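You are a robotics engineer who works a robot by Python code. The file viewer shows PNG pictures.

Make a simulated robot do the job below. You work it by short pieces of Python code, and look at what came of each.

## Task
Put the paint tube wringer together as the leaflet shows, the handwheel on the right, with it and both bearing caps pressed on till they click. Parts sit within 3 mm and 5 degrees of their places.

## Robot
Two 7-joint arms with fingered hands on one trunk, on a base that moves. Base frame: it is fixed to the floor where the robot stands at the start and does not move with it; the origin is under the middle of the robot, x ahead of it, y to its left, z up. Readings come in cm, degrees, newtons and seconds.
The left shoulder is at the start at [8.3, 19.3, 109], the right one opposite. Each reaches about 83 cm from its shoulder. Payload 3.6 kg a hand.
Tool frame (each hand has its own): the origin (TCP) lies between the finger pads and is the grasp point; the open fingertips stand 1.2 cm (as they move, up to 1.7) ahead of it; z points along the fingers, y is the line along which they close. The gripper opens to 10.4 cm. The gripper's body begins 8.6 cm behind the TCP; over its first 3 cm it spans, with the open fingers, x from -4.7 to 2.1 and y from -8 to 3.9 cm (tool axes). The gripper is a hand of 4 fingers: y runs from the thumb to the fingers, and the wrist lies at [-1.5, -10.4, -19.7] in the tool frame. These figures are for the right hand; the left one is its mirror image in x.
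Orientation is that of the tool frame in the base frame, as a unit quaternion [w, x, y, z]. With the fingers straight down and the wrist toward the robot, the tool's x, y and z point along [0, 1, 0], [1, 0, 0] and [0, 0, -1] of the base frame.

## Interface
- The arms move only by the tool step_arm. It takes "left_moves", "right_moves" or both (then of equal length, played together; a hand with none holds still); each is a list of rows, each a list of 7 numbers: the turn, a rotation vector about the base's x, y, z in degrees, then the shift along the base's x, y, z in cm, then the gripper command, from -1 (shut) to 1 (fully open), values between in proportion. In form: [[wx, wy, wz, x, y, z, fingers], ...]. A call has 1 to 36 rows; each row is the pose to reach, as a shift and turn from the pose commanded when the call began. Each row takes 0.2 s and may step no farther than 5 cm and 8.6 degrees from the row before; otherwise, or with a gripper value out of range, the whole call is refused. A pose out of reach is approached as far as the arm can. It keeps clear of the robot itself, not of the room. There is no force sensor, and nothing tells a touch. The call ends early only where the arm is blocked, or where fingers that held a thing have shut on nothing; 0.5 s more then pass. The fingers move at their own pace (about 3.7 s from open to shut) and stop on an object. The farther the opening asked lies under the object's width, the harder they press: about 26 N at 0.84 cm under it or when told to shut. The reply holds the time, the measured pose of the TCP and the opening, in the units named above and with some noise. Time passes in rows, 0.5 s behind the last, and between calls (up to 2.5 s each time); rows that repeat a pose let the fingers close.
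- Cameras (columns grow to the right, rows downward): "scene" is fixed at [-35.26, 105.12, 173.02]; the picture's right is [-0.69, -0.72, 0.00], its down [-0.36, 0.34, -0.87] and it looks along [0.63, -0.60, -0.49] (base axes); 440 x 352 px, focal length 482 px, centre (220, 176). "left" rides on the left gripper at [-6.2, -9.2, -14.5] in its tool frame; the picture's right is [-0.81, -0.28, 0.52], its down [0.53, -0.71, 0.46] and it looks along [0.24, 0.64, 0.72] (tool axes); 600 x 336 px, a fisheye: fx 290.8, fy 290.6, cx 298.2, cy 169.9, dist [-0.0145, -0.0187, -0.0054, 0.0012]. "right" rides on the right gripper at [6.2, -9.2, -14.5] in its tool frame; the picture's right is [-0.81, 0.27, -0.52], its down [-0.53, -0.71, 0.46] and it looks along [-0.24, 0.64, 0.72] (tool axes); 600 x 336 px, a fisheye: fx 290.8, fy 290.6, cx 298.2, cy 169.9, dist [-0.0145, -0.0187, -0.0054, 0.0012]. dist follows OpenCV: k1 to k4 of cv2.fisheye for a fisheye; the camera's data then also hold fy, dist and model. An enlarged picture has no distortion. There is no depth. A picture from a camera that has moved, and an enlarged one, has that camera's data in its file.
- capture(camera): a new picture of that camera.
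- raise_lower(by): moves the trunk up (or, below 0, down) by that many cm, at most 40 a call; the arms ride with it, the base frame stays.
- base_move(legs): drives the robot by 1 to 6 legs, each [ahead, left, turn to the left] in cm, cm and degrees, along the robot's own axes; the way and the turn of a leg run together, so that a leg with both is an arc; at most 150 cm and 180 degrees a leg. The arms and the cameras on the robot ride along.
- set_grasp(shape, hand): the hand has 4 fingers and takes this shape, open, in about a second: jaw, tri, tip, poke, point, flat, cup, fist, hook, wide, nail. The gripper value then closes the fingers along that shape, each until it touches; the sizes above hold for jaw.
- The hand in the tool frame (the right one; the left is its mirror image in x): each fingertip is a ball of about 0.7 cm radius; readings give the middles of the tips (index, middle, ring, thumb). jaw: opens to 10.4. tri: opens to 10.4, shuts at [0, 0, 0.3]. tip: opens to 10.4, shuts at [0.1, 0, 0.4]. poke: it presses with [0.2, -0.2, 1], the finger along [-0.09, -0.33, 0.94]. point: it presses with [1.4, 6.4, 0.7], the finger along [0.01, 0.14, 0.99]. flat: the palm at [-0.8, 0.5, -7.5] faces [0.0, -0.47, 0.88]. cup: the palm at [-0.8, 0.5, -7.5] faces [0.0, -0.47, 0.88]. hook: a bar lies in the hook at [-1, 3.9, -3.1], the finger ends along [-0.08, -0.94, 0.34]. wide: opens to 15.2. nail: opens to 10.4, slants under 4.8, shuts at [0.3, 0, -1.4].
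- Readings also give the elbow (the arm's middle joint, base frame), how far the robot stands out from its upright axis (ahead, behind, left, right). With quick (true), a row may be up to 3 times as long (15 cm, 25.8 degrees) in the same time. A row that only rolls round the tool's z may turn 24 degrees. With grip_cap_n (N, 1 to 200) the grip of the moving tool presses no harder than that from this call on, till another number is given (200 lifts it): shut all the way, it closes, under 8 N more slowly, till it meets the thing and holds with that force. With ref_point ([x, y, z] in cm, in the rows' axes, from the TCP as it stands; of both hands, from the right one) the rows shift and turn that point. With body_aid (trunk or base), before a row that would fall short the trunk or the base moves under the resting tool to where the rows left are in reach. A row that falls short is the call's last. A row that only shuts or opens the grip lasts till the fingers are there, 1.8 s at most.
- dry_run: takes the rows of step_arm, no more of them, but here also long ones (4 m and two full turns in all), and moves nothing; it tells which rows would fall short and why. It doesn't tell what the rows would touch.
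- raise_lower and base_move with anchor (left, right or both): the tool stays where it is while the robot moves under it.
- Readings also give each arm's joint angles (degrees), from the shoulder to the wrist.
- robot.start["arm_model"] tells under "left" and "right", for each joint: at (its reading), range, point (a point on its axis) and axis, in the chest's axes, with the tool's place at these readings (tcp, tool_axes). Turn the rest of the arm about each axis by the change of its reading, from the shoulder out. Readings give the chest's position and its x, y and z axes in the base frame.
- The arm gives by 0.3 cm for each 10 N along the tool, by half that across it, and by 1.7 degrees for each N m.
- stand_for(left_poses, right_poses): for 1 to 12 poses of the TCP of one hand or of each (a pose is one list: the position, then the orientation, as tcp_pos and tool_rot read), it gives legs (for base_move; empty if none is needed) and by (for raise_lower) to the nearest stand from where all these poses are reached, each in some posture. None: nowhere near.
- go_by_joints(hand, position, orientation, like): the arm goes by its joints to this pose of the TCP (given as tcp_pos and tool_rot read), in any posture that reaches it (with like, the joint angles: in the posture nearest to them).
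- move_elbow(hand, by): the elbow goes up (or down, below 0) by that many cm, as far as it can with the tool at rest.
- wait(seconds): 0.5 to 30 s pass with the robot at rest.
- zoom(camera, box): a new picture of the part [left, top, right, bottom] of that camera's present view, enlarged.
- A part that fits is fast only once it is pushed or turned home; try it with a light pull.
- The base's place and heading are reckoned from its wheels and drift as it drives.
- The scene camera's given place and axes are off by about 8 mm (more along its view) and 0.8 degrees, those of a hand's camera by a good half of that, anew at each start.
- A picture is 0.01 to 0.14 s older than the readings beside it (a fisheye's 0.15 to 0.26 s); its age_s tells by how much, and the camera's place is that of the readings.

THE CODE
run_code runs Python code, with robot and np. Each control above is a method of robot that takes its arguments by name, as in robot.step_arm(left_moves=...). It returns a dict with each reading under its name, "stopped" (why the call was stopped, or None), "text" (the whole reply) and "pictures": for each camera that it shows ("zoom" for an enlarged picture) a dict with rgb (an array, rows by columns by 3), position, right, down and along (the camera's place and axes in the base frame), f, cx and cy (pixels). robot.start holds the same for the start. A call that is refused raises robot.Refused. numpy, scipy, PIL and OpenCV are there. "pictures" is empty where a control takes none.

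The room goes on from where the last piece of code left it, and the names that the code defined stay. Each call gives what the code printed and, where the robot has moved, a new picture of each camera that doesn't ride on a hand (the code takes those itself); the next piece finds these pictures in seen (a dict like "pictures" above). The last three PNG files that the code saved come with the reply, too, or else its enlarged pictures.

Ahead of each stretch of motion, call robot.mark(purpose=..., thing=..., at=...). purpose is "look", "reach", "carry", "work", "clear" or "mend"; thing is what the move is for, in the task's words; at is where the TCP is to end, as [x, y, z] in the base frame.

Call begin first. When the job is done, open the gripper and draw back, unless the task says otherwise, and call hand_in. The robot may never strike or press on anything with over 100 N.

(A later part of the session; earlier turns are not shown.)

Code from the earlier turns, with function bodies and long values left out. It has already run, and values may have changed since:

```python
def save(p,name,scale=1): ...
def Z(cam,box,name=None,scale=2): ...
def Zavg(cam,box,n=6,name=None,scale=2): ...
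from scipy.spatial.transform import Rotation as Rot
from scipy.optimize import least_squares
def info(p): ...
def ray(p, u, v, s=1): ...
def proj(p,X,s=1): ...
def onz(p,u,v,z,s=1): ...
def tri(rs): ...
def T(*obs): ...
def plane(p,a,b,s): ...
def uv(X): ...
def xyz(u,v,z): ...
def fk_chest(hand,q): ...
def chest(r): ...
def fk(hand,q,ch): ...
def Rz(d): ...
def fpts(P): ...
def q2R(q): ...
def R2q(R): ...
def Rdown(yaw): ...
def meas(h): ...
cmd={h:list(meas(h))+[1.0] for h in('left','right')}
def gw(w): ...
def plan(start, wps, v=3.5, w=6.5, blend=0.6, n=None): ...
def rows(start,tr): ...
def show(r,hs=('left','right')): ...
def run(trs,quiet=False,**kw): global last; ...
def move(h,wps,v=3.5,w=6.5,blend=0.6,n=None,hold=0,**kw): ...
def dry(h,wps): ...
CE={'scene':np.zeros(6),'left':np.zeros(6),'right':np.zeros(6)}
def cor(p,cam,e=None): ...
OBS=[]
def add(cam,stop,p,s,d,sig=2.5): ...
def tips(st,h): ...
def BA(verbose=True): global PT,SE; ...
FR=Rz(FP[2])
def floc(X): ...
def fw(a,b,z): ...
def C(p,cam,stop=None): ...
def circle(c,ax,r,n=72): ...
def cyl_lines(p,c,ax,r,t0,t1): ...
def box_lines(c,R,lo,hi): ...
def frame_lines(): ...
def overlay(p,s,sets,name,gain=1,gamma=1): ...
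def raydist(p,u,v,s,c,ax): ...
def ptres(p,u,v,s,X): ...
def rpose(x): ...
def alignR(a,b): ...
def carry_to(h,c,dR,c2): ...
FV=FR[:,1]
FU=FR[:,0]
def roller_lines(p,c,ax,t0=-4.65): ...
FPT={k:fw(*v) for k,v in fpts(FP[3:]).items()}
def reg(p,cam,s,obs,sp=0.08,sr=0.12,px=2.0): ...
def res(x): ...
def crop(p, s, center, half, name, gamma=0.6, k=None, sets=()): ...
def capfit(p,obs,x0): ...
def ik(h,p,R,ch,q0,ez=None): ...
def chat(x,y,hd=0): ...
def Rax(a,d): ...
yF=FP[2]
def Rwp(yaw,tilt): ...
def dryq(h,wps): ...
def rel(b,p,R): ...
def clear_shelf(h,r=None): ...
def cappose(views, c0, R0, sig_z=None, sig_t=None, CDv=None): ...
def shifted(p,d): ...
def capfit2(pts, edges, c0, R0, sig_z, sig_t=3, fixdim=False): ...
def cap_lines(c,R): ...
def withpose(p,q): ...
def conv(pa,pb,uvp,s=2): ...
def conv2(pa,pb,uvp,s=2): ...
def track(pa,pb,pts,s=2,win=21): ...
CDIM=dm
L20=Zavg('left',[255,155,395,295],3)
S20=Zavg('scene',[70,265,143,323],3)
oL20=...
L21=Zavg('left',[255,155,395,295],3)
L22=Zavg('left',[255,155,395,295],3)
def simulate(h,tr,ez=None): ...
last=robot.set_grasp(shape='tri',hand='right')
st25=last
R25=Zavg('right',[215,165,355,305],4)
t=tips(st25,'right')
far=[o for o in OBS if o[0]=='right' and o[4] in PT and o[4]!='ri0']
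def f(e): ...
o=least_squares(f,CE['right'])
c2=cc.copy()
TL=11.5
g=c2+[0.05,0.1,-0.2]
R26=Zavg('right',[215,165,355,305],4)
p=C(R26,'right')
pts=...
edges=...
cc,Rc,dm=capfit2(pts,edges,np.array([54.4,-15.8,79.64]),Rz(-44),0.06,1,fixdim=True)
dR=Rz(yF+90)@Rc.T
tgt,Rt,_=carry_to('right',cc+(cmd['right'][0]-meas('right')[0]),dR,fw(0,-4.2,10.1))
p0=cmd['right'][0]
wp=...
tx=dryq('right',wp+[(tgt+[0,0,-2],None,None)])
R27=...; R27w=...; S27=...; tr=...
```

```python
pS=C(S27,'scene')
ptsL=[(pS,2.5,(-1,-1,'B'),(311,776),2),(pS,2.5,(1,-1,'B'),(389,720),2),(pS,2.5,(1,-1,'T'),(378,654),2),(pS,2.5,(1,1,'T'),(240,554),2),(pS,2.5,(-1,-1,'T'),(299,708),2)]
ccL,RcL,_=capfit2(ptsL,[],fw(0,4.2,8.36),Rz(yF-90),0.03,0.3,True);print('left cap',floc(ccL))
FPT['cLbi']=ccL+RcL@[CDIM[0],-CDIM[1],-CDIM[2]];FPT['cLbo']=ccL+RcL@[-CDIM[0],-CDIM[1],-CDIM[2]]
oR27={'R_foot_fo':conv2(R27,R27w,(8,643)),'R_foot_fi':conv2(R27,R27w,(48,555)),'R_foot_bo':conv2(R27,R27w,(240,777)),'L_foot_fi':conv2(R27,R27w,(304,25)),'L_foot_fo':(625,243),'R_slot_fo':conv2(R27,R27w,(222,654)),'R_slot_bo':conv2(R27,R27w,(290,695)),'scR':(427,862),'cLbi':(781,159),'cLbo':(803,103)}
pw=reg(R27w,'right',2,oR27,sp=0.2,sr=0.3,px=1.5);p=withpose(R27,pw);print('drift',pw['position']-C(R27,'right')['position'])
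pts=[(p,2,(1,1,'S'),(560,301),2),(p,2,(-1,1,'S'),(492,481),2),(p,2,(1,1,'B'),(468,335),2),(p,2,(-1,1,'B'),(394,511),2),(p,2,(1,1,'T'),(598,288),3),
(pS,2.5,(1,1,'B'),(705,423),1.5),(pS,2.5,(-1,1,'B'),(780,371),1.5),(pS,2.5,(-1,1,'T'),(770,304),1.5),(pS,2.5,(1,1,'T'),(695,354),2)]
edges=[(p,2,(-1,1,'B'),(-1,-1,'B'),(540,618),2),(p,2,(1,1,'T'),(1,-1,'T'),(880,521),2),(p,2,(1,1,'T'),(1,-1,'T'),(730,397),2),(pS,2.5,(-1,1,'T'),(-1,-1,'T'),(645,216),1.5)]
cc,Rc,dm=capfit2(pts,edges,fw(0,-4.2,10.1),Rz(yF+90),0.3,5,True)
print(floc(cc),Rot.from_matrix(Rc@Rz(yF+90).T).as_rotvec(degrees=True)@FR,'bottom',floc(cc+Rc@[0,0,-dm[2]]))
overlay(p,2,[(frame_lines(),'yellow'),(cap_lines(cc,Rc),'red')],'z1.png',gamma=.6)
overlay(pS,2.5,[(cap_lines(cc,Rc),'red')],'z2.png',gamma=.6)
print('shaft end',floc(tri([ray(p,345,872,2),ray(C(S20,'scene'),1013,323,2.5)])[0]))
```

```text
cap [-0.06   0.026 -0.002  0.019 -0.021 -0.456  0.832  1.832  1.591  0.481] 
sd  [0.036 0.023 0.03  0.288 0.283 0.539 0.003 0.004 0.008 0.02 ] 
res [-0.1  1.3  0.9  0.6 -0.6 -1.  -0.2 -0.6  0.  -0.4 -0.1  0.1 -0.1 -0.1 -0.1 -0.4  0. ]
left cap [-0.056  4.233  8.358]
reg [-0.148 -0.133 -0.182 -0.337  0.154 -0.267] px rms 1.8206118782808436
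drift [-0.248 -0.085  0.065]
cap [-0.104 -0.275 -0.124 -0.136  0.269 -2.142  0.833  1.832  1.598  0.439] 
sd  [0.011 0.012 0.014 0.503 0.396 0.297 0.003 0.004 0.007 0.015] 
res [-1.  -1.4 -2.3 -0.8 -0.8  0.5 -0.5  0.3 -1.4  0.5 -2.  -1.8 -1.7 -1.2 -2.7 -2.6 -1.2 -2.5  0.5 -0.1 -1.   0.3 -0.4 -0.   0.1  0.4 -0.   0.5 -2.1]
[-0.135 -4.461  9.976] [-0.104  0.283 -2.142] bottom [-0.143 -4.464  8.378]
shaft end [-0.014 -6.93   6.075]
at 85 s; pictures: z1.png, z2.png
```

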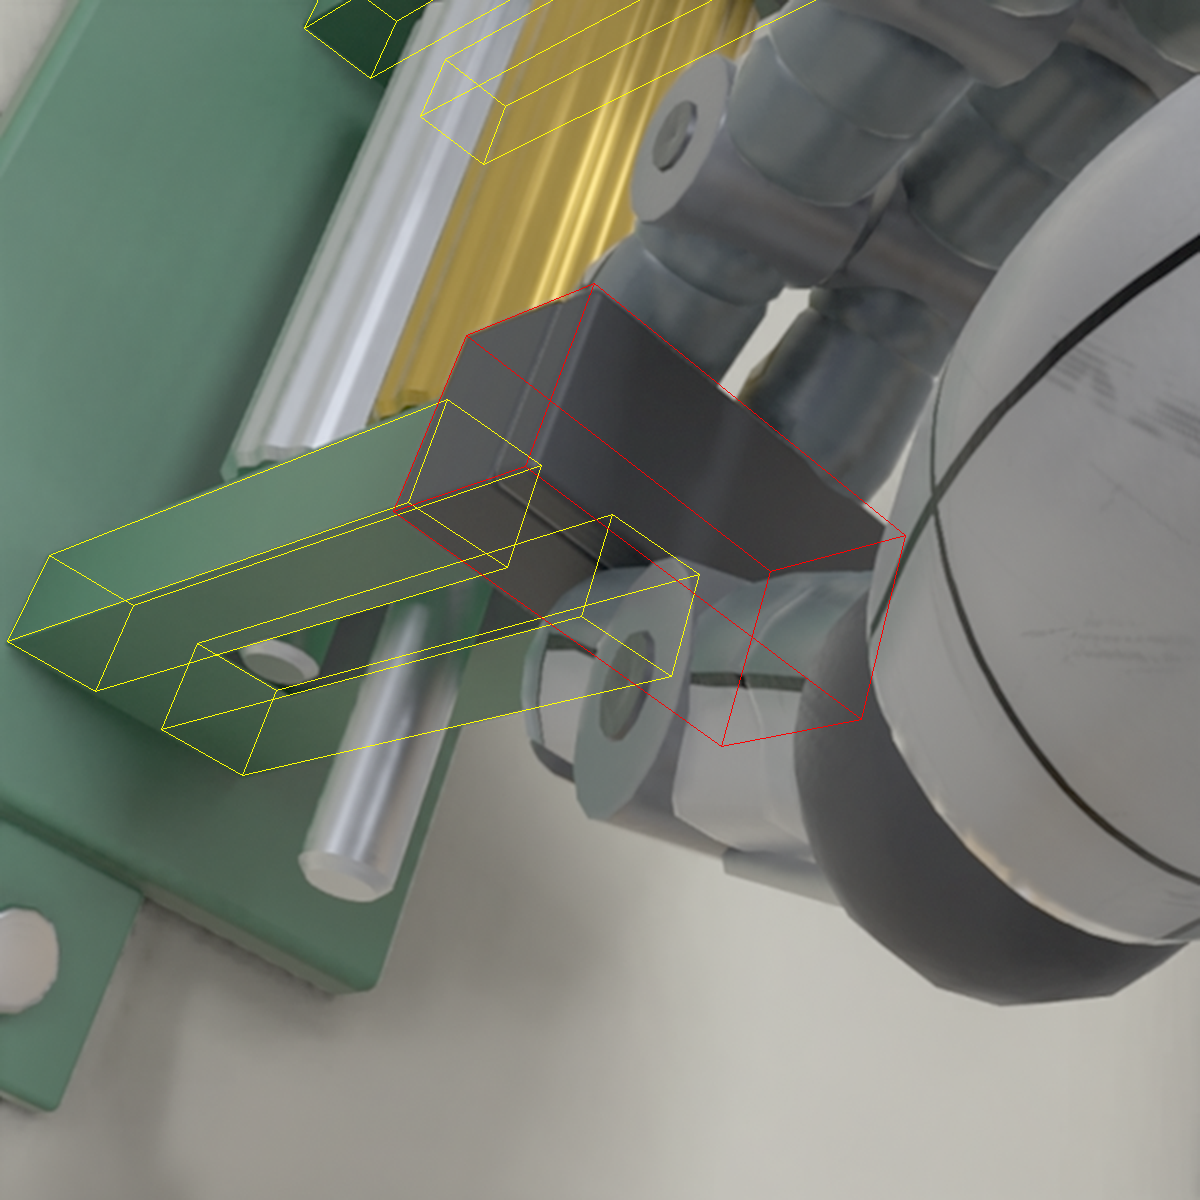

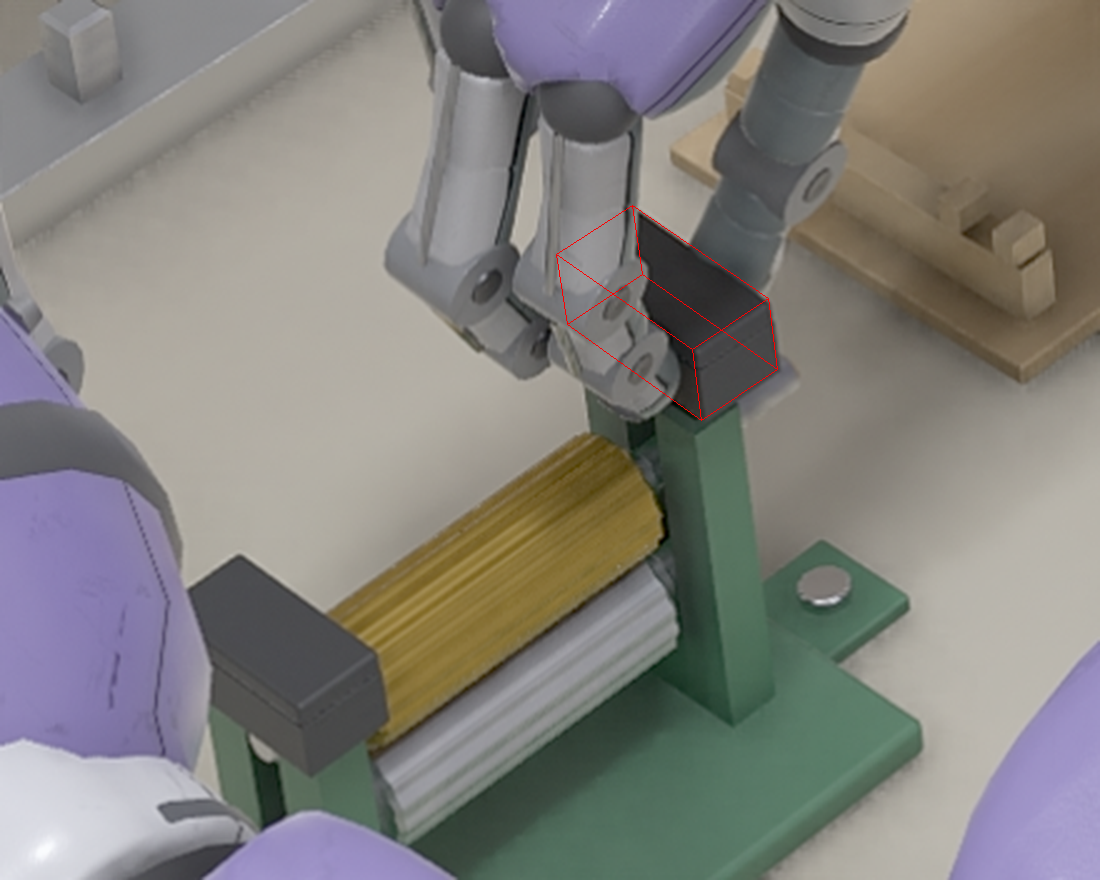

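```python
cb=cc+Rc@[0,0,-dm[2]]-0.03*FU
wp=[carry_to('right',cb,Rz(1.9),fw(0,-4.2,8.05))]
print(dryq('right',wp+[(wp[0][0]+[0,0,-1.5],None,None)]))
r=move('right',wp,v=0.35,w=2,hold=1)
R28=Zavg('right',[215,165,355,305],4);R28w=Zavg('right',[165,115,345,325],4);S28=Zavg('scene',[85,262,158,320],4)
kk=['R_foot_fo','R_foot_fi','L_foot_fi','R_slot_bo','scR','cLbi','cLbo']
tk=track(R27w,R28w,[oR27[k] for k in kk],win=15);print(tk-np.array([oR27[k] for k in kk]))
oR28=dict(zip(kk,map(tuple,tk)))
pw=reg(R28w,'right',2,oR28,sp=0.2,sr=0.3,px=1.5);p=withpose(R28,pw);pS=C(S28,'scene')
ds=(track(S27,S28,[(765,310),(700,355)],2.5,15)-[(765,310),(700,355)]);print(ds,track(R27,R28,[(598,292),(497,478)]))
overlay(p,2,[(frame_lines(),'yellow'),(cap_lines(fw(0,-4.2,9.65),Rz(yF+90)),'red')],'z1.png',gamma=.6)
crop(pS,2.5,(700,370),180,'z2.png',.55,sets=[(cap_lines(fw(0,-4.2,9.65),Rz(yF+90)),'red'),(frame_lines(),'yellow')]);
```

```text
every row is in reach
t 86.3 stopped: None chest [19.99, 27.16, 110.01] base [13.82, 27.08, -0.2]
right tcp [50.05 57.79 87.41] uv [56.451 51.556 87.41 ] err [ 0.087  0.101 -0.075] rerr [-0.122 -0.136 -0.208] w 1.1
  q [123.0, -13.2, -93.5, 88.4, -106.9, 49.7, -171.9] elbow uv [ 53.129  11.621 108.56 ] tips [[0.87, 1.22, 0.31], [-0.91, 1.38, 0.38], [-2.52, -0.39, -6.59], [0.03, -1.35, 0.37]]
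[[ -8.316   6.871]
 [ -7.049   7.083]
 [  5.331   8.239]
 [ -6.638  10.649]
 [-14.669  10.909]
 [  8.705   7.613]
 [  9.489   8.417]]
reg [-0.071 -0.244 -0.187  0.055  0.246 -0.201] px rms 2.0148225915486155
[[-15.724  14.289]
 [-14.645  15.617]] [[595.444 291.877]
 [494.936 477.213]]
at 86 s; pictures: scene, z1.png, z2.png
```

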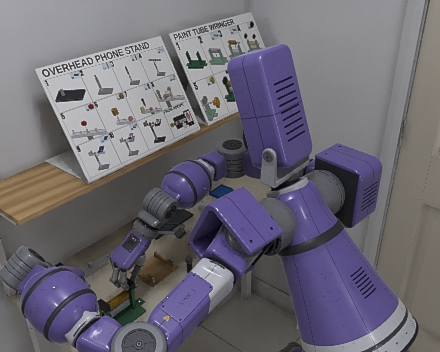

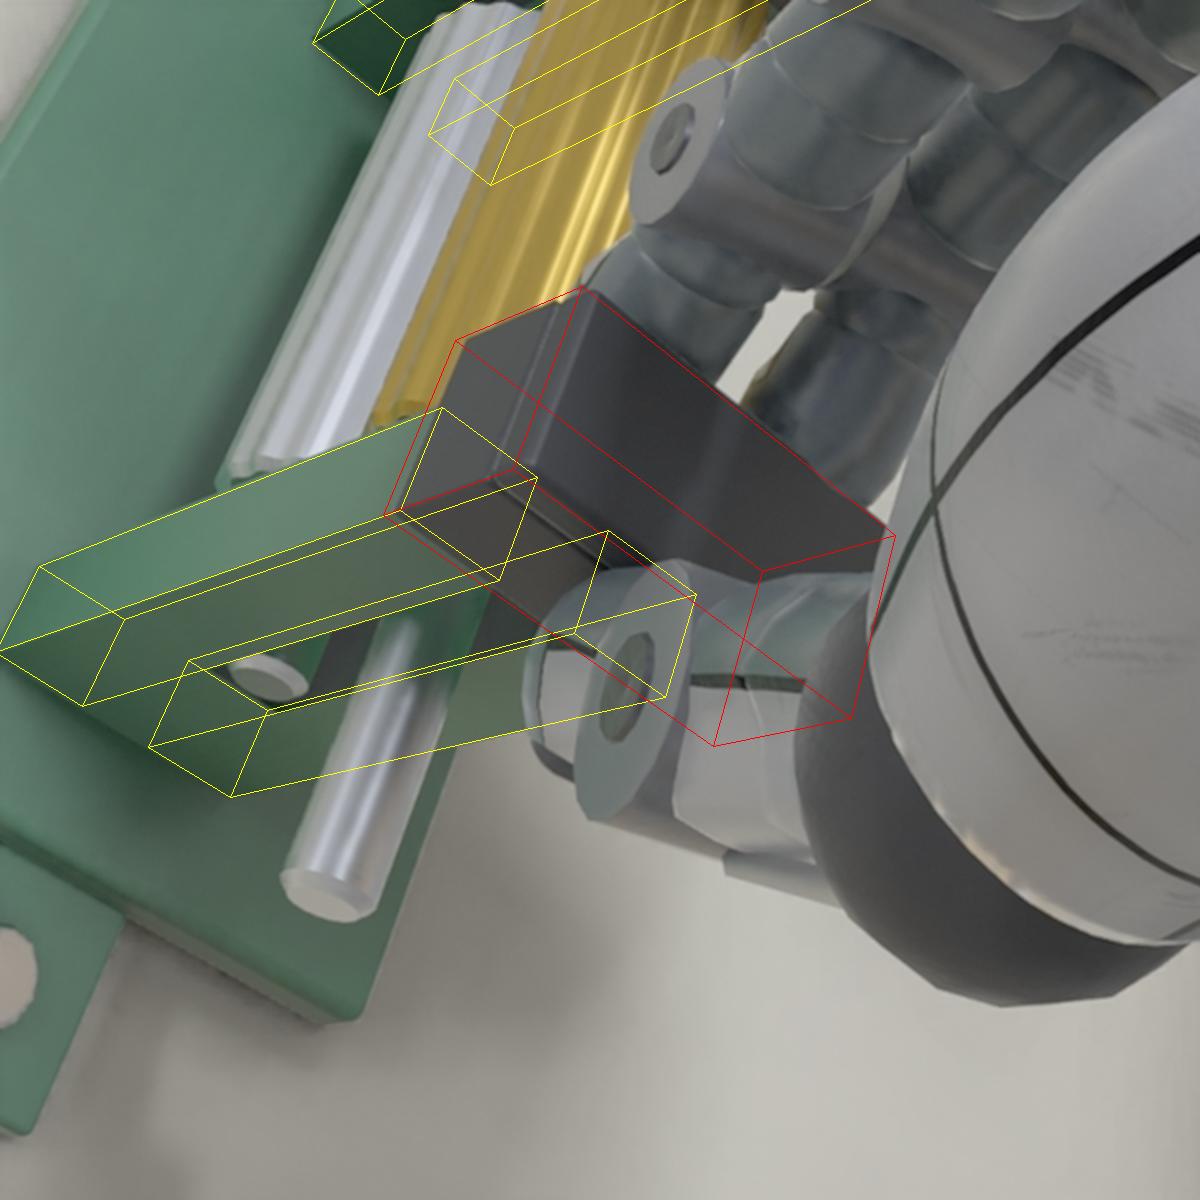

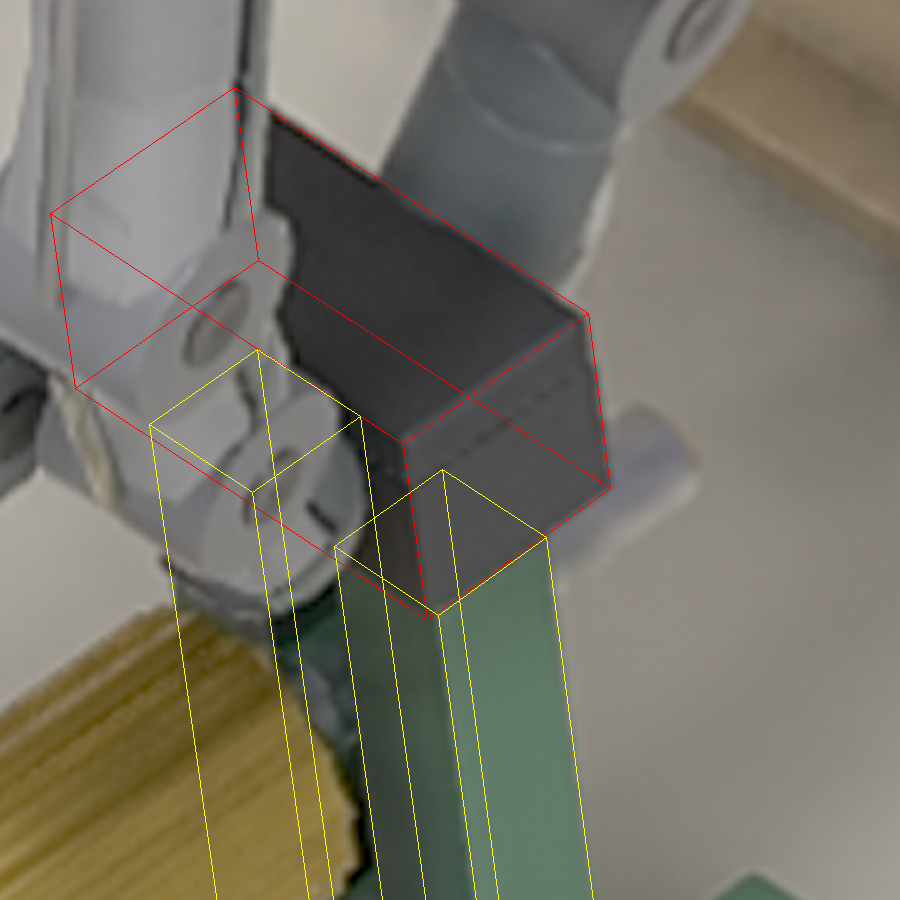

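```python
r=move('right',[(cmd['right'][0]+[0,0,-0.97]-0.02*FU,None,None)],v=0.35,hold=1)
R29=Zavg('right',[215,165,355,305],3);S29=Zavg('scene',[85,262,158,320],3);pS=C(S29,'scene')
print(track(R28,R29,[(595,292),(495,477)]))
overlay(R29,2,[],'z1.png',gamma=.6)
crop(pS,2.5,(700,400),180,'z2.png',.55,sets=[(cap_lines(fw(0,-4.2,8.68),Rz(yF+90)),'red')]);
```

```text
t 87.8 stopped: None chest [19.98, 27.16, 110.01] base [13.82, 27.08, -0.2]
right tcp [49.94 57.77 86.46] uv [56.339 51.549 86.46 ] err [-0.003  0.083 -0.055] rerr [-0.122 -0.136 -0.208] w 1.1
  q [122.0, -13.3, -94.5, 88.2, -108.0, 48.9, -171.6] elbow uv [ 53.177  11.947 108.03 ] tips [[0.87, 1.22, 0.31], [-0.91, 1.38, 0.38], [-2.52, -0.39, -6.59], [0.03, -1.35, 0.37]]
[[594.468 292.313]
 [494.909 477.955]]
at 88 s; pictures: scene, z1.png, z2.png
```

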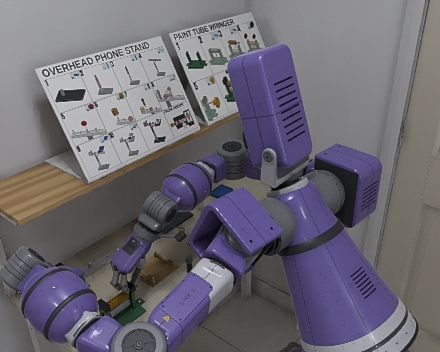

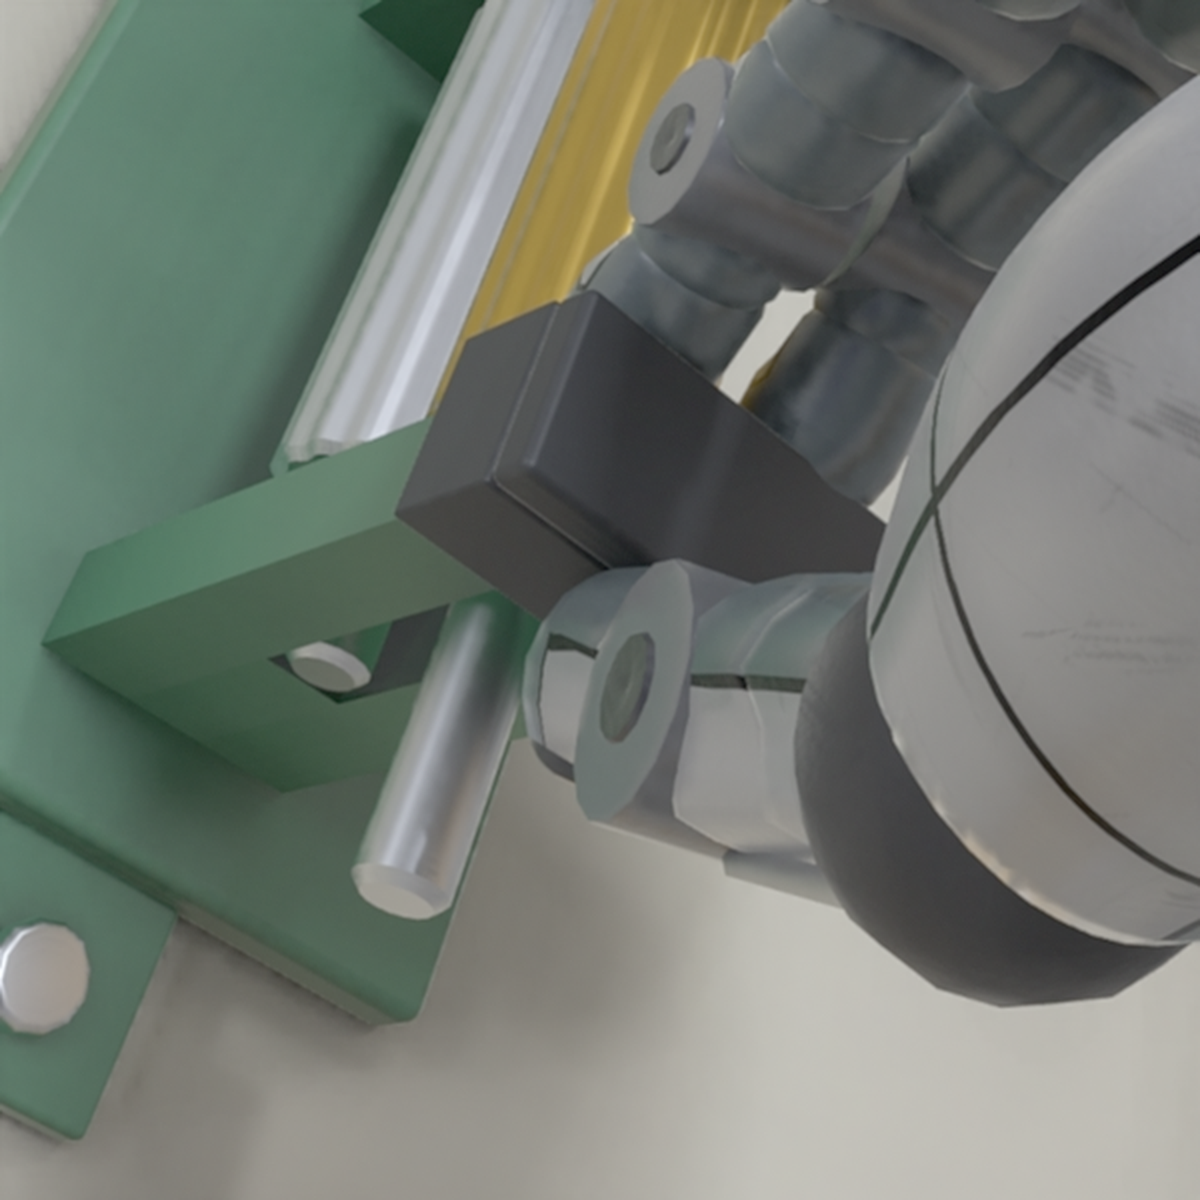

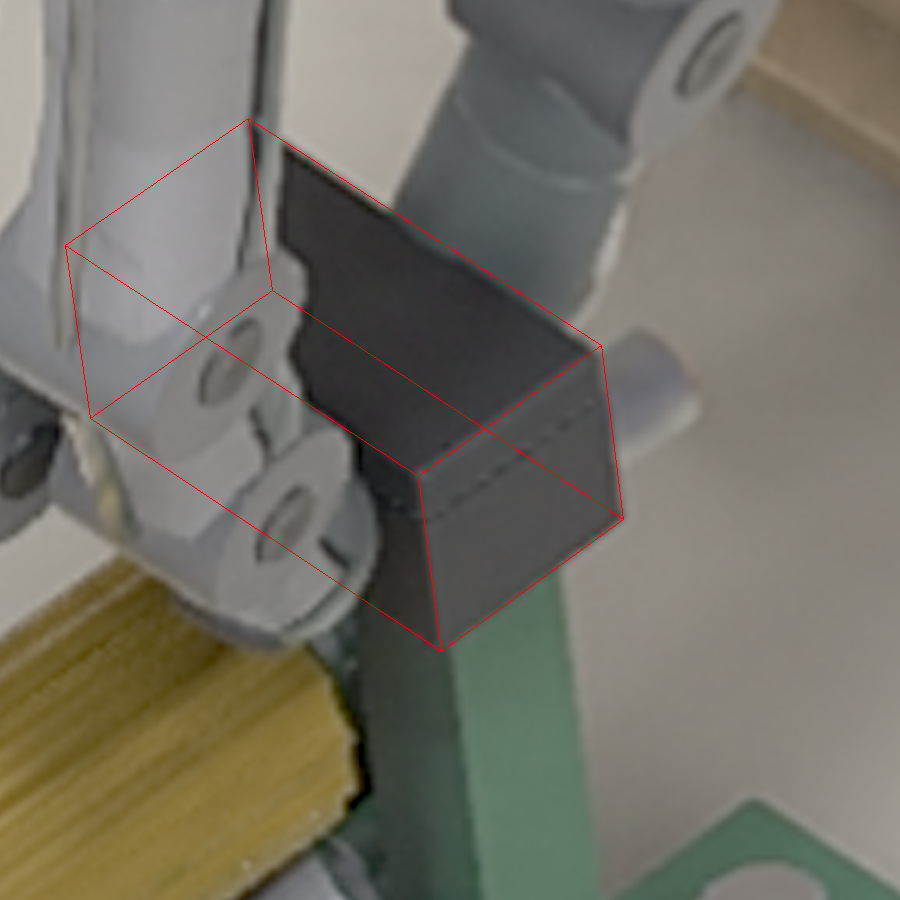

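```python
DRt=0.17*FU-0.03*FV+[0,0,0.03]
Rq=Rwp(82,0)
pp=lambda z,da=0,db=0: fw(da,-4.2+db,z)-1.9*Rq[:,1]+DRt
robot.mark(purpose='work',thing='bearing cap',at=[float(a) for a in pp(9.4)])
p0=cmd['right'][0];R0_=cmd['right'][1]
wp=[(p0+[0,0,1.9],None,None),(pp(10.3),Rq,None),(pp(9.9),Rq,None)]
print(dryq('right',wp+[(pp(8.1),None,None)]))
tr=[(p0,R0_,gw(2.3))]
tr+=plan(tr[-1],wp,v=1.0,w=5,blend=0.3)
r=run({'right':tr+[tr[-1]]})
print(floc(tips(last,'right')))
R30=Zavg('right',[215,155,355,295],3);S30=Zavg('scene',[85,262,158,320],3);pS=C(S30,'scene')
overlay(R30,2,[],'z1.png',gamma=.6)
crop(pS,2.5,(720,390),180,'z2.png',.55,sets=[(cap_lines(fw(0,-4.2,8.36),Rz(yF+90)),'red'),([circle(fw(a,-4.2,9.5),np.array(pS['along']),.72) for a in(-.85,.85)],'cyan')]);
```

```text
every row is in reach
t 91.3 stopped: None chest [19.99, 27.15, 110.01] base [13.82, 27.08, -0.2]
right tcp [49.94 55.79 87.98] uv [56.108 49.582 87.98 ] err [-0.026 -0.03  -0.02 ] rerr [ 0.114 -0.008 -0.147] w 2.29
  q [122.3, -10.3, -91.3, 89.4, -104.1, 53.9, -157.8] elbow uv [ 53.62   10.063 108.6  ] tips [[0.93, 1.95, 0.42], [-0.81, 1.93, 0.38], [-2.59, -0.74, -5.52], [0.08, -1.98, 0.22]]
[[-0.741 -3.971  9.494]
 [ 0.936 -4.435  9.534]
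 [ 1.974 -7.482 15.428]
 [-0.922 -7.989  9.686]]
at 91 s; pictures: scene, z1.png, z2.png
```

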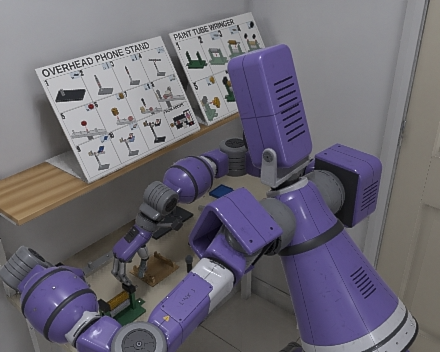

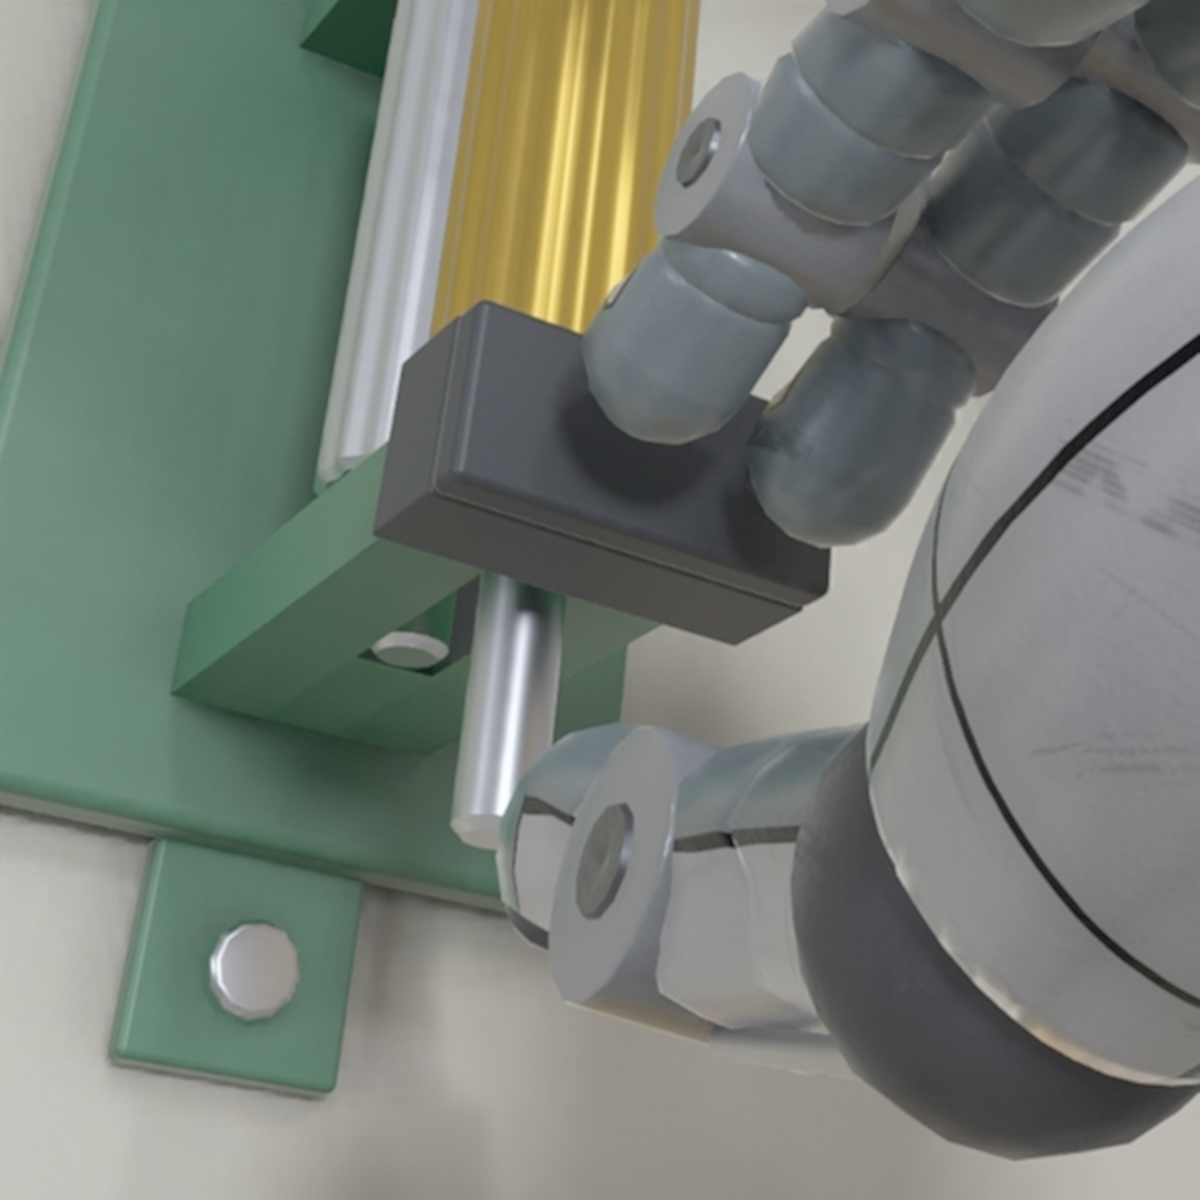

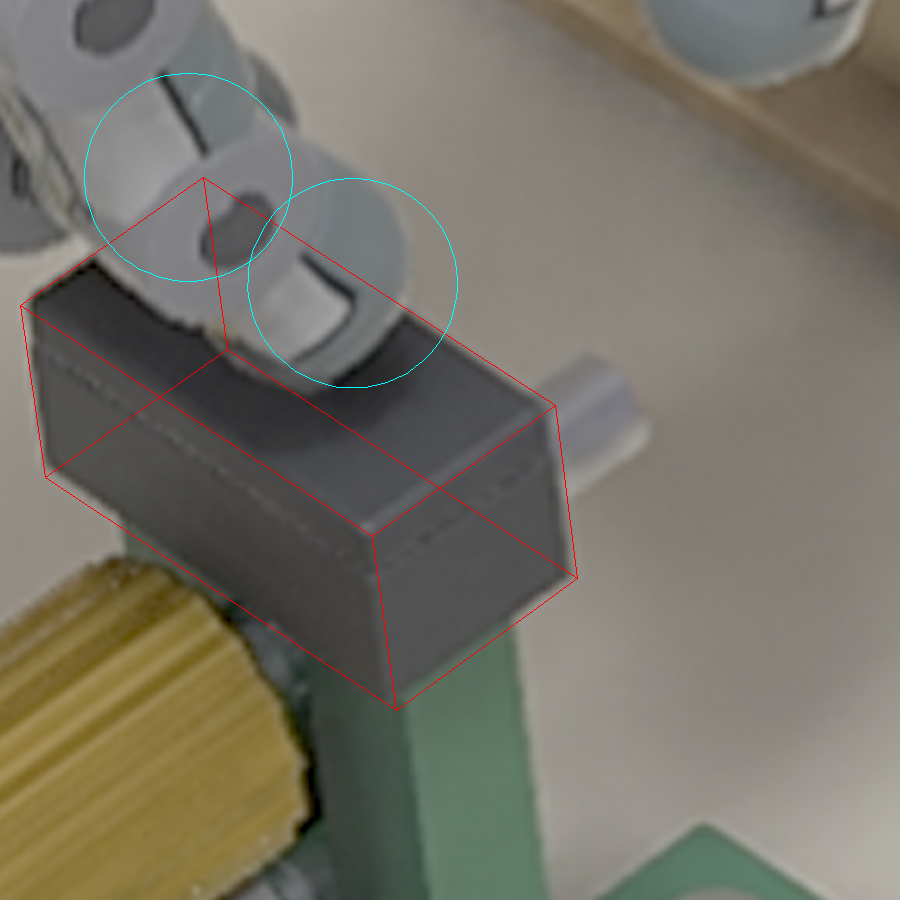

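```python
r=move('right',[(pp(9.5,0,-0.1),None,None),(pp(8.2,0.05,-0.1),None,None)],v=0.35,blend=0.2,hold=1)
print(floc(tips(last,'right')))
R31=Zavg('right',[215,155,355,295],3);overlay(R31,2,[],'z1.png',gamma=.6)
assert r['stopped'] is None
Rg=Rwp(89,3)
wp=[(pp(9.95),None,None),(fw(0,-4.2,9.95)+DRt,Rg,None),(fw(-0.05,-4.2,8.25)+DRt,None,None)]
tx=dryq('right',wp);print(tx);assert 'every' in tx
tr=plan(cmd['right'],wp,v=1.0,w=4,blend=0.25)
tr+=[(tr[-1][0],tr[-1][1],-1)]*2
r=run({'right':tr},grip_cap_n=15)
R32=Zavg('right',[215,165,355,305],3);S32=Zavg('scene',[85,262,158,320],3);z32=last['right_tcp_pos'][2]
r=move('right',[(cmd['right'][0]+[0,0,0.3],None,None)],v=0.3,hold=1)
R33=Zavg('right',[215,165,355,305],3);S33=Zavg('scene',[85,262,158,320],3);print('rise',last['right_tcp_pos'][2]-z32)
print(track(S32,S33,[(699,490),(768,440)],2.5,11))
overlay(R32,2,[],'z2.png',gamma=.6);overlay(R33,2,[],'z3.png',gamma=.6)
```

```text
t 93.6 stopped: None chest [20.0, 27.0, 110.0] base [13.82, 27.08, -0.2]
right tcp [49.97 55.98 87.41] uv [56.16  49.768 87.41 ] err [-0.057  0.254  1.11 ] rerr [ 1.249 -0.202 -0.024] w 2.29
  q [121.2, -10.0, -92.0, 89.7, -105.8, 52.2, -157.4] elbow uv [ 53.3    10.251 107.66 ] tips [[0.91, 1.58, 0.3], [-0.93, 1.89, 0.33], [-2.59, -0.74, -5.52], [0.08, -1.98, 0.22]]
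[[-0.766 -4.145  9.075]
 [ 1.092 -4.31   9.052]
 [ 1.997 -7.398 14.844]
 [-0.865 -7.8    9.076]]
every row is in reach
t 96.9 stopped: None chest [20.06, 27.22, 109.92] base [13.82, 27.08, -0.2]
right tcp [50.11 57.71 86.41] uv [56.501 51.47  86.41 ] err [-0.071  0.014  0.06 ] rerr [ 0.137 -0.209  0.087] w 1.14
  q [120.5, -14.2, -92.6, 83.5, -102.4, 51.8, -168.8] elbow uv [ 52.961  12.335 107.22 ] tips [[0.85, 1.05, 0.46], [-0.97, 1.51, 0.34], [-2.47, -0.71, -6.18], [-0.03, -1.35, 0.34]]
t 97.8 stopped: None chest [20.08, 27.23, 109.92] base [13.82, 27.08, -0.2]
right tcp [50.15 57.87 86.55] uv [56.559 51.624 86.55 ] err [-0.031  0.174 -0.1  ] rerr [ 0.025 -0.208 -0.031] w 1.11
  q [120.8, -14.2, -92.4, 83.4, -102.2, 52.0, -168.8] elbow uv [ 53.026  12.287 107.58 ] tips [[0.85, 1.05, 0.46], [-0.88, 1.37, 0.37], [-2.54, -0.43, -6.47], [-0.03, -1.35, 0.34]]
rise 0.14000000000000057
[[696.102 480.954]
 [766.013 431.242]]
at 98 s; pictures: scene, z1.png, z2.png, z3.png
```

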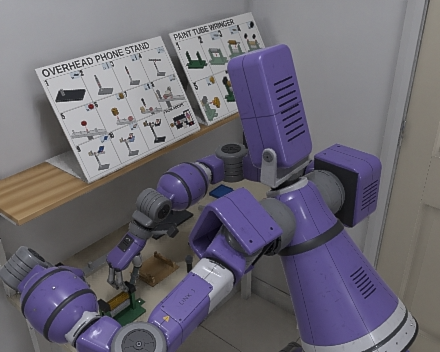

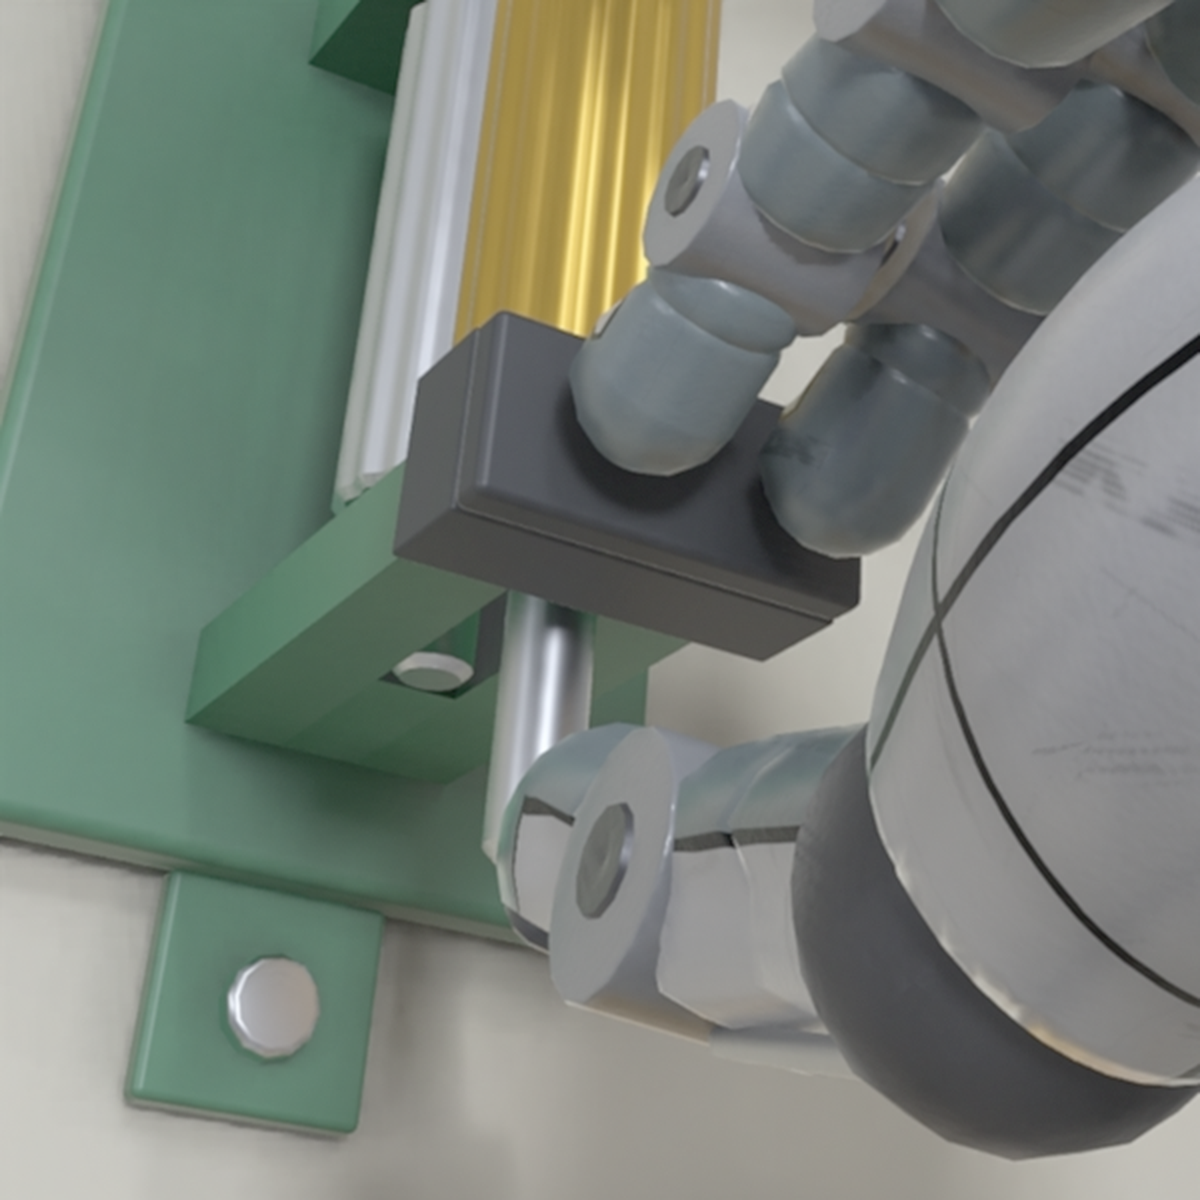

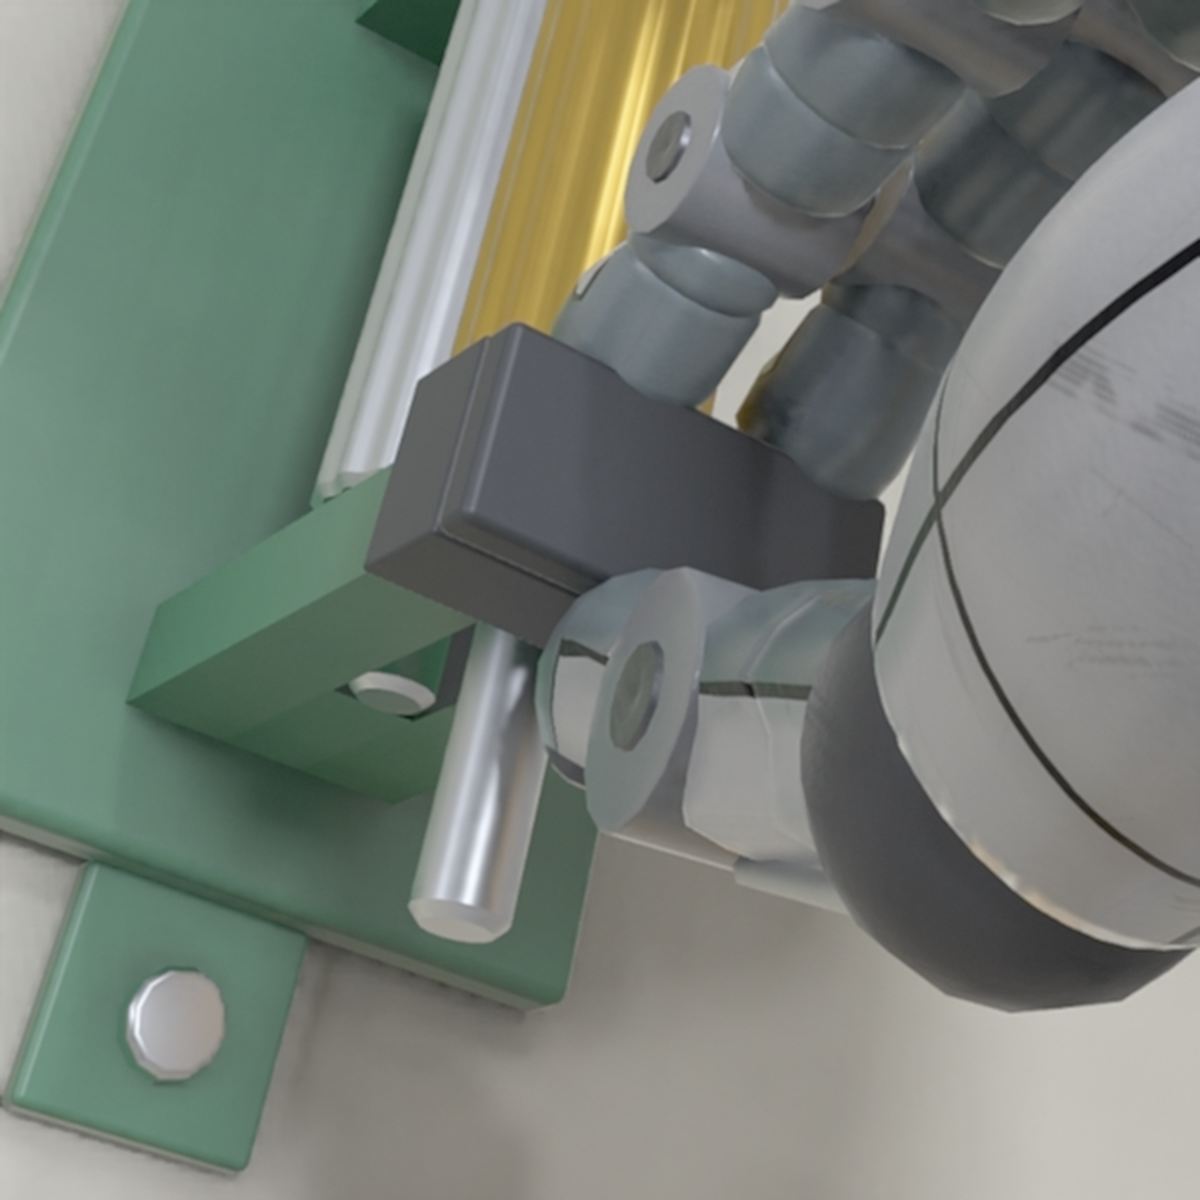

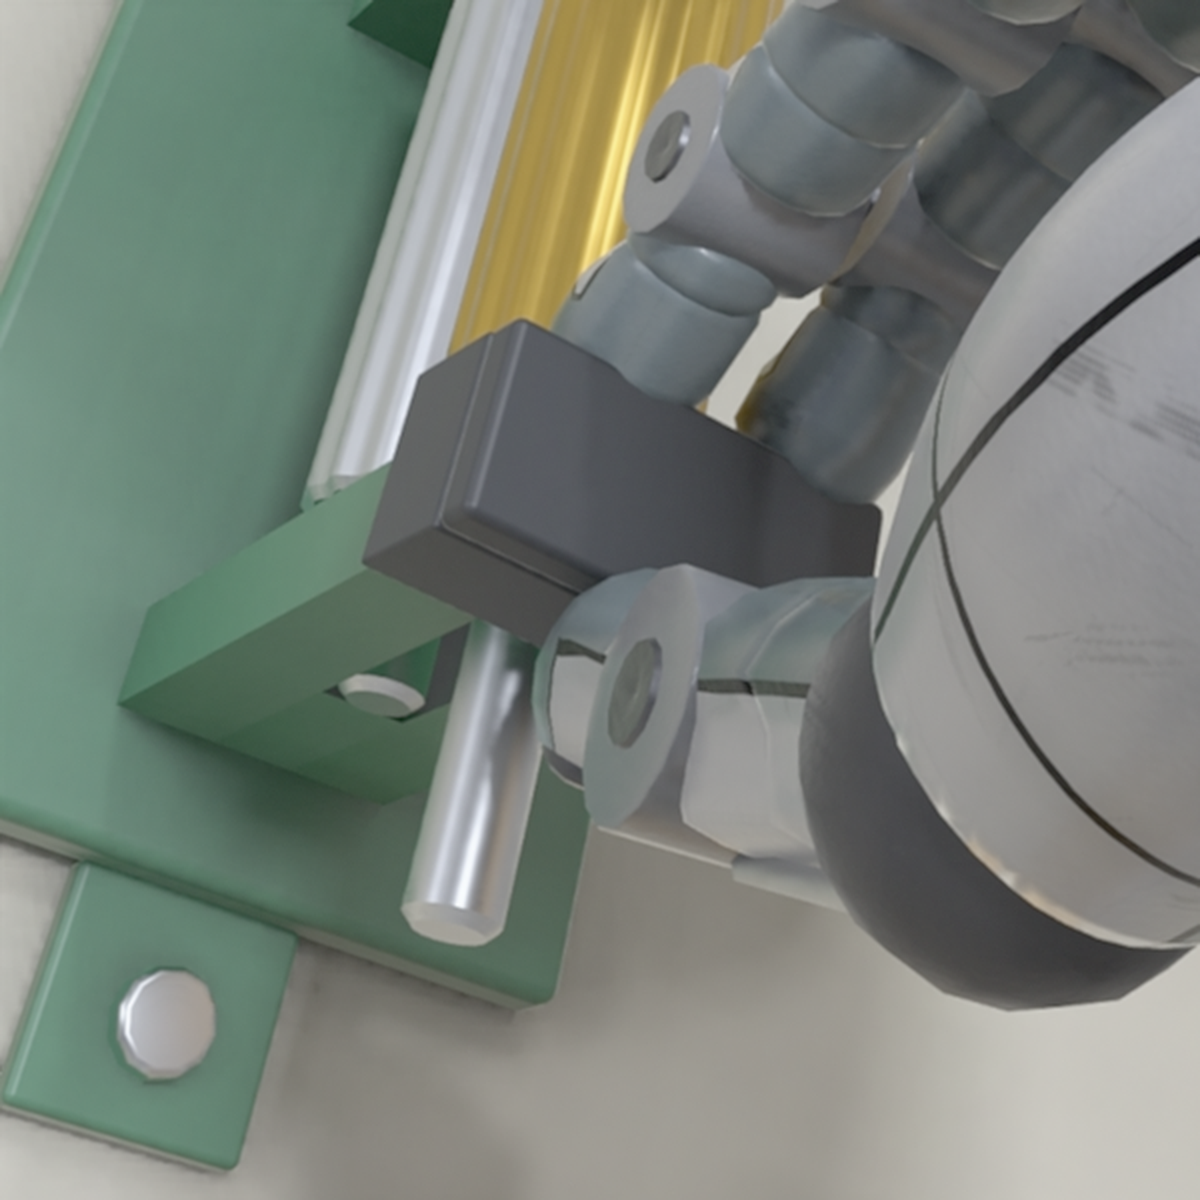

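```python
def capR(pic,o,P,S=None):
    p=reg(pic,'right',2,o,sp=0.2,sr=0.25)
    pts=[(p,2,k,v,2) for k,v in P.items()]
    X=lambda k,x: fw(x[0],-4.2+x[1],x[2])+Rot.from_rotvec(FR@x[3:6],degrees=True).as_matrix()@Rz(yF+90)@np.array([k[0]*.83,k[1]*1.83,{'S':-.44,'B':-1.6}[k[2]]])
    f=lambda x:np.r_[np.concatenate([(proj(p,X(k,x),2)[0]-v)/1.5 for k,v in P.items()]),x[:2]/.03,x[3:]/2]
    s=least_squares(f,[0,0,8.3,0,0,0]);print('   ',s.x,np.std(s.fun))
def capL(pic,o,P):
    p=reg(pic,'left',2,o,sp=0.2,sr=0.25)
    X=lambda k,x: fw(x[0],4.2+x[1],x[2])+Rot.from_rotvec(FR@x[3:6],degrees=True).as_matrix()@Rz(yF-90)@np.array([k[0]*.83,k[1]*1.83,{'S':-.44,'B':-1.6}[k[2]]])
    f=lambda x:np.r_[np.concatenate([(proj(p,X(k,x),2)[0]-v)/1.5 for k,v in P.items()]),x[:2]/.03,x[3:]/2]
    s=least_squares(f,[0,0,8.3,0,0,0]);print('   ',s.x,np.std(s.fun))
capL(L20,oL20,{(-1,-1,'B'):(673,528),(-1,1,'B'):(336,720),(1,-1,'B'):(610,380),(-1,-1,'S'):(611,485),(-1,1,'S'):(264,685)})
capL(L21,{'L_foot_fo':(875,699),'L_foot_fi':(831,612),'L_foot_bo':(634,831),'L_slot_fo':(693,682),'L_slot_bo':(620,722),'R_foot_fi':(606,136),'scL':(855,997)},{(-1,-1,'B'):(672,517),(-1,1,'B'):(329,718),(1,-1,'B'):(607,369),(-1,-1,'S'):(610,472),(-1,1,'S'):(256,680)})
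capL(L22,{'L_foot_fo':(872,701),'L_foot_fi':(828,614),'L_foot_bo':(632,833),'L_slot_fo':(690,684),'L_slot_bo':(617,724),'R_foot_fi':(603,141),'scL':(852,998)},{(-1,-1,'B'):(667,517),(-1,1,'B'):(325,718),(1,-1,'B'):(603,369),(-1,-1,'S'):(605,471),(-1,1,'S'):(252,679)})
capR(R30,{'R_foot_fo':(171,693),'R_foot_fi':(187,606),'R_foot_bo':(422,755),'L_foot_fi':(301,47),'R_slot_fo':(356,656),'R_slot_bo':(434,676),'scR':(257,970)},{(-1,1,'B'):(373,534),(-1,-1,'B'):(734,644),(1,1,'B'):(403,365),(-1,1,'S'):(433,492),(-1,-1,'S'):(803,608)})
capR(R31,{'R_foot_fo':(186,721),'R_foot_fi':(201,632),'R_foot_bo':(442,783),'L_foot_fi':(309,64),'R_slot_fo':(377,679),'R_slot_bo':(456,699),'scR':(276,1005)},{(-1,1,'B'):(393,552),(-1,-1,'B'):(762,661),(1,1,'B'):(420,379),(-1,1,'S'):(455,507),(-1,-1,'S'):(834,622)})
capR(R32,{'R_foot_fo':(127,702),'R_foot_fi':(157,606),'R_foot_bo':(392,803),'L_foot_fi':(356,21),'R_slot_fo':(333,689),'R_slot_bo':(411,719),'scR':(179,1023)},{(-1,1,'B'):(364,569),(1,1,'B'):(419,381),(-1,1,'S'):(438,531),(1,1,'S'):(488,337)})
for i,S_ in enumerate((S32,S33)):
    crop(C(S_,'scene'),2.5,(720,430),130,f'z{i+1}.png',.55,sets=[(cap_lines(fw(0,-4.2,8.36),Rz(yF+90)),'red')])
crop(C(S33,'scene'),2.5,(300,680),130,'z3.png',.55,sets=[(cap_lines(fw(0,4.2,8.36),Rz(yF+90)),'red')]);
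```

```text
reg [-0.092 -0.033 -0.027 -0.251 -0.042 -0.085] px rms 2.7669332373846323
    [ 0.008 -0.018  8.37   0.23   0.755 -0.931] 0.4994492295286278
reg [-0.09   0.016  0.044 -0.088  0.015  0.003] px rms 2.645217297063456
    [ 0.022 -0.02   8.282 -0.183  0.498 -0.44 ] 0.5938837174645478
reg [-0.042  0.105  0.032 -0.213  0.097  0.008] px rms 2.736010493683668
    [ 0.002 -0.018  8.309 -0.116  0.356 -0.559] 0.44508915210352484
reg [-0.159 -0.062 -0.005 -0.089  0.139 -0.103] px rms 1.66247949436981
    [ 0.047  0.009  8.462 -0.007  0.605 -0.654] 0.7114464073376294
reg [-0.185 -0.219 -0.077 -0.002  0.088  0.033] px rms 1.468486266265088
    [ 0.008  0.015  8.356  0.192  0.084 -0.441] 0.41616555215999135
reg [-0.174 -0.149 -0.051  0.012 -0.037  0.095] px rms 1.0006644972925713
    [ 0.028  0.01   8.356 -0.211  0.269 -0.301] 0.7259507978265013
at 98 s; pictures: z1.png, z2.png, z3.png
```

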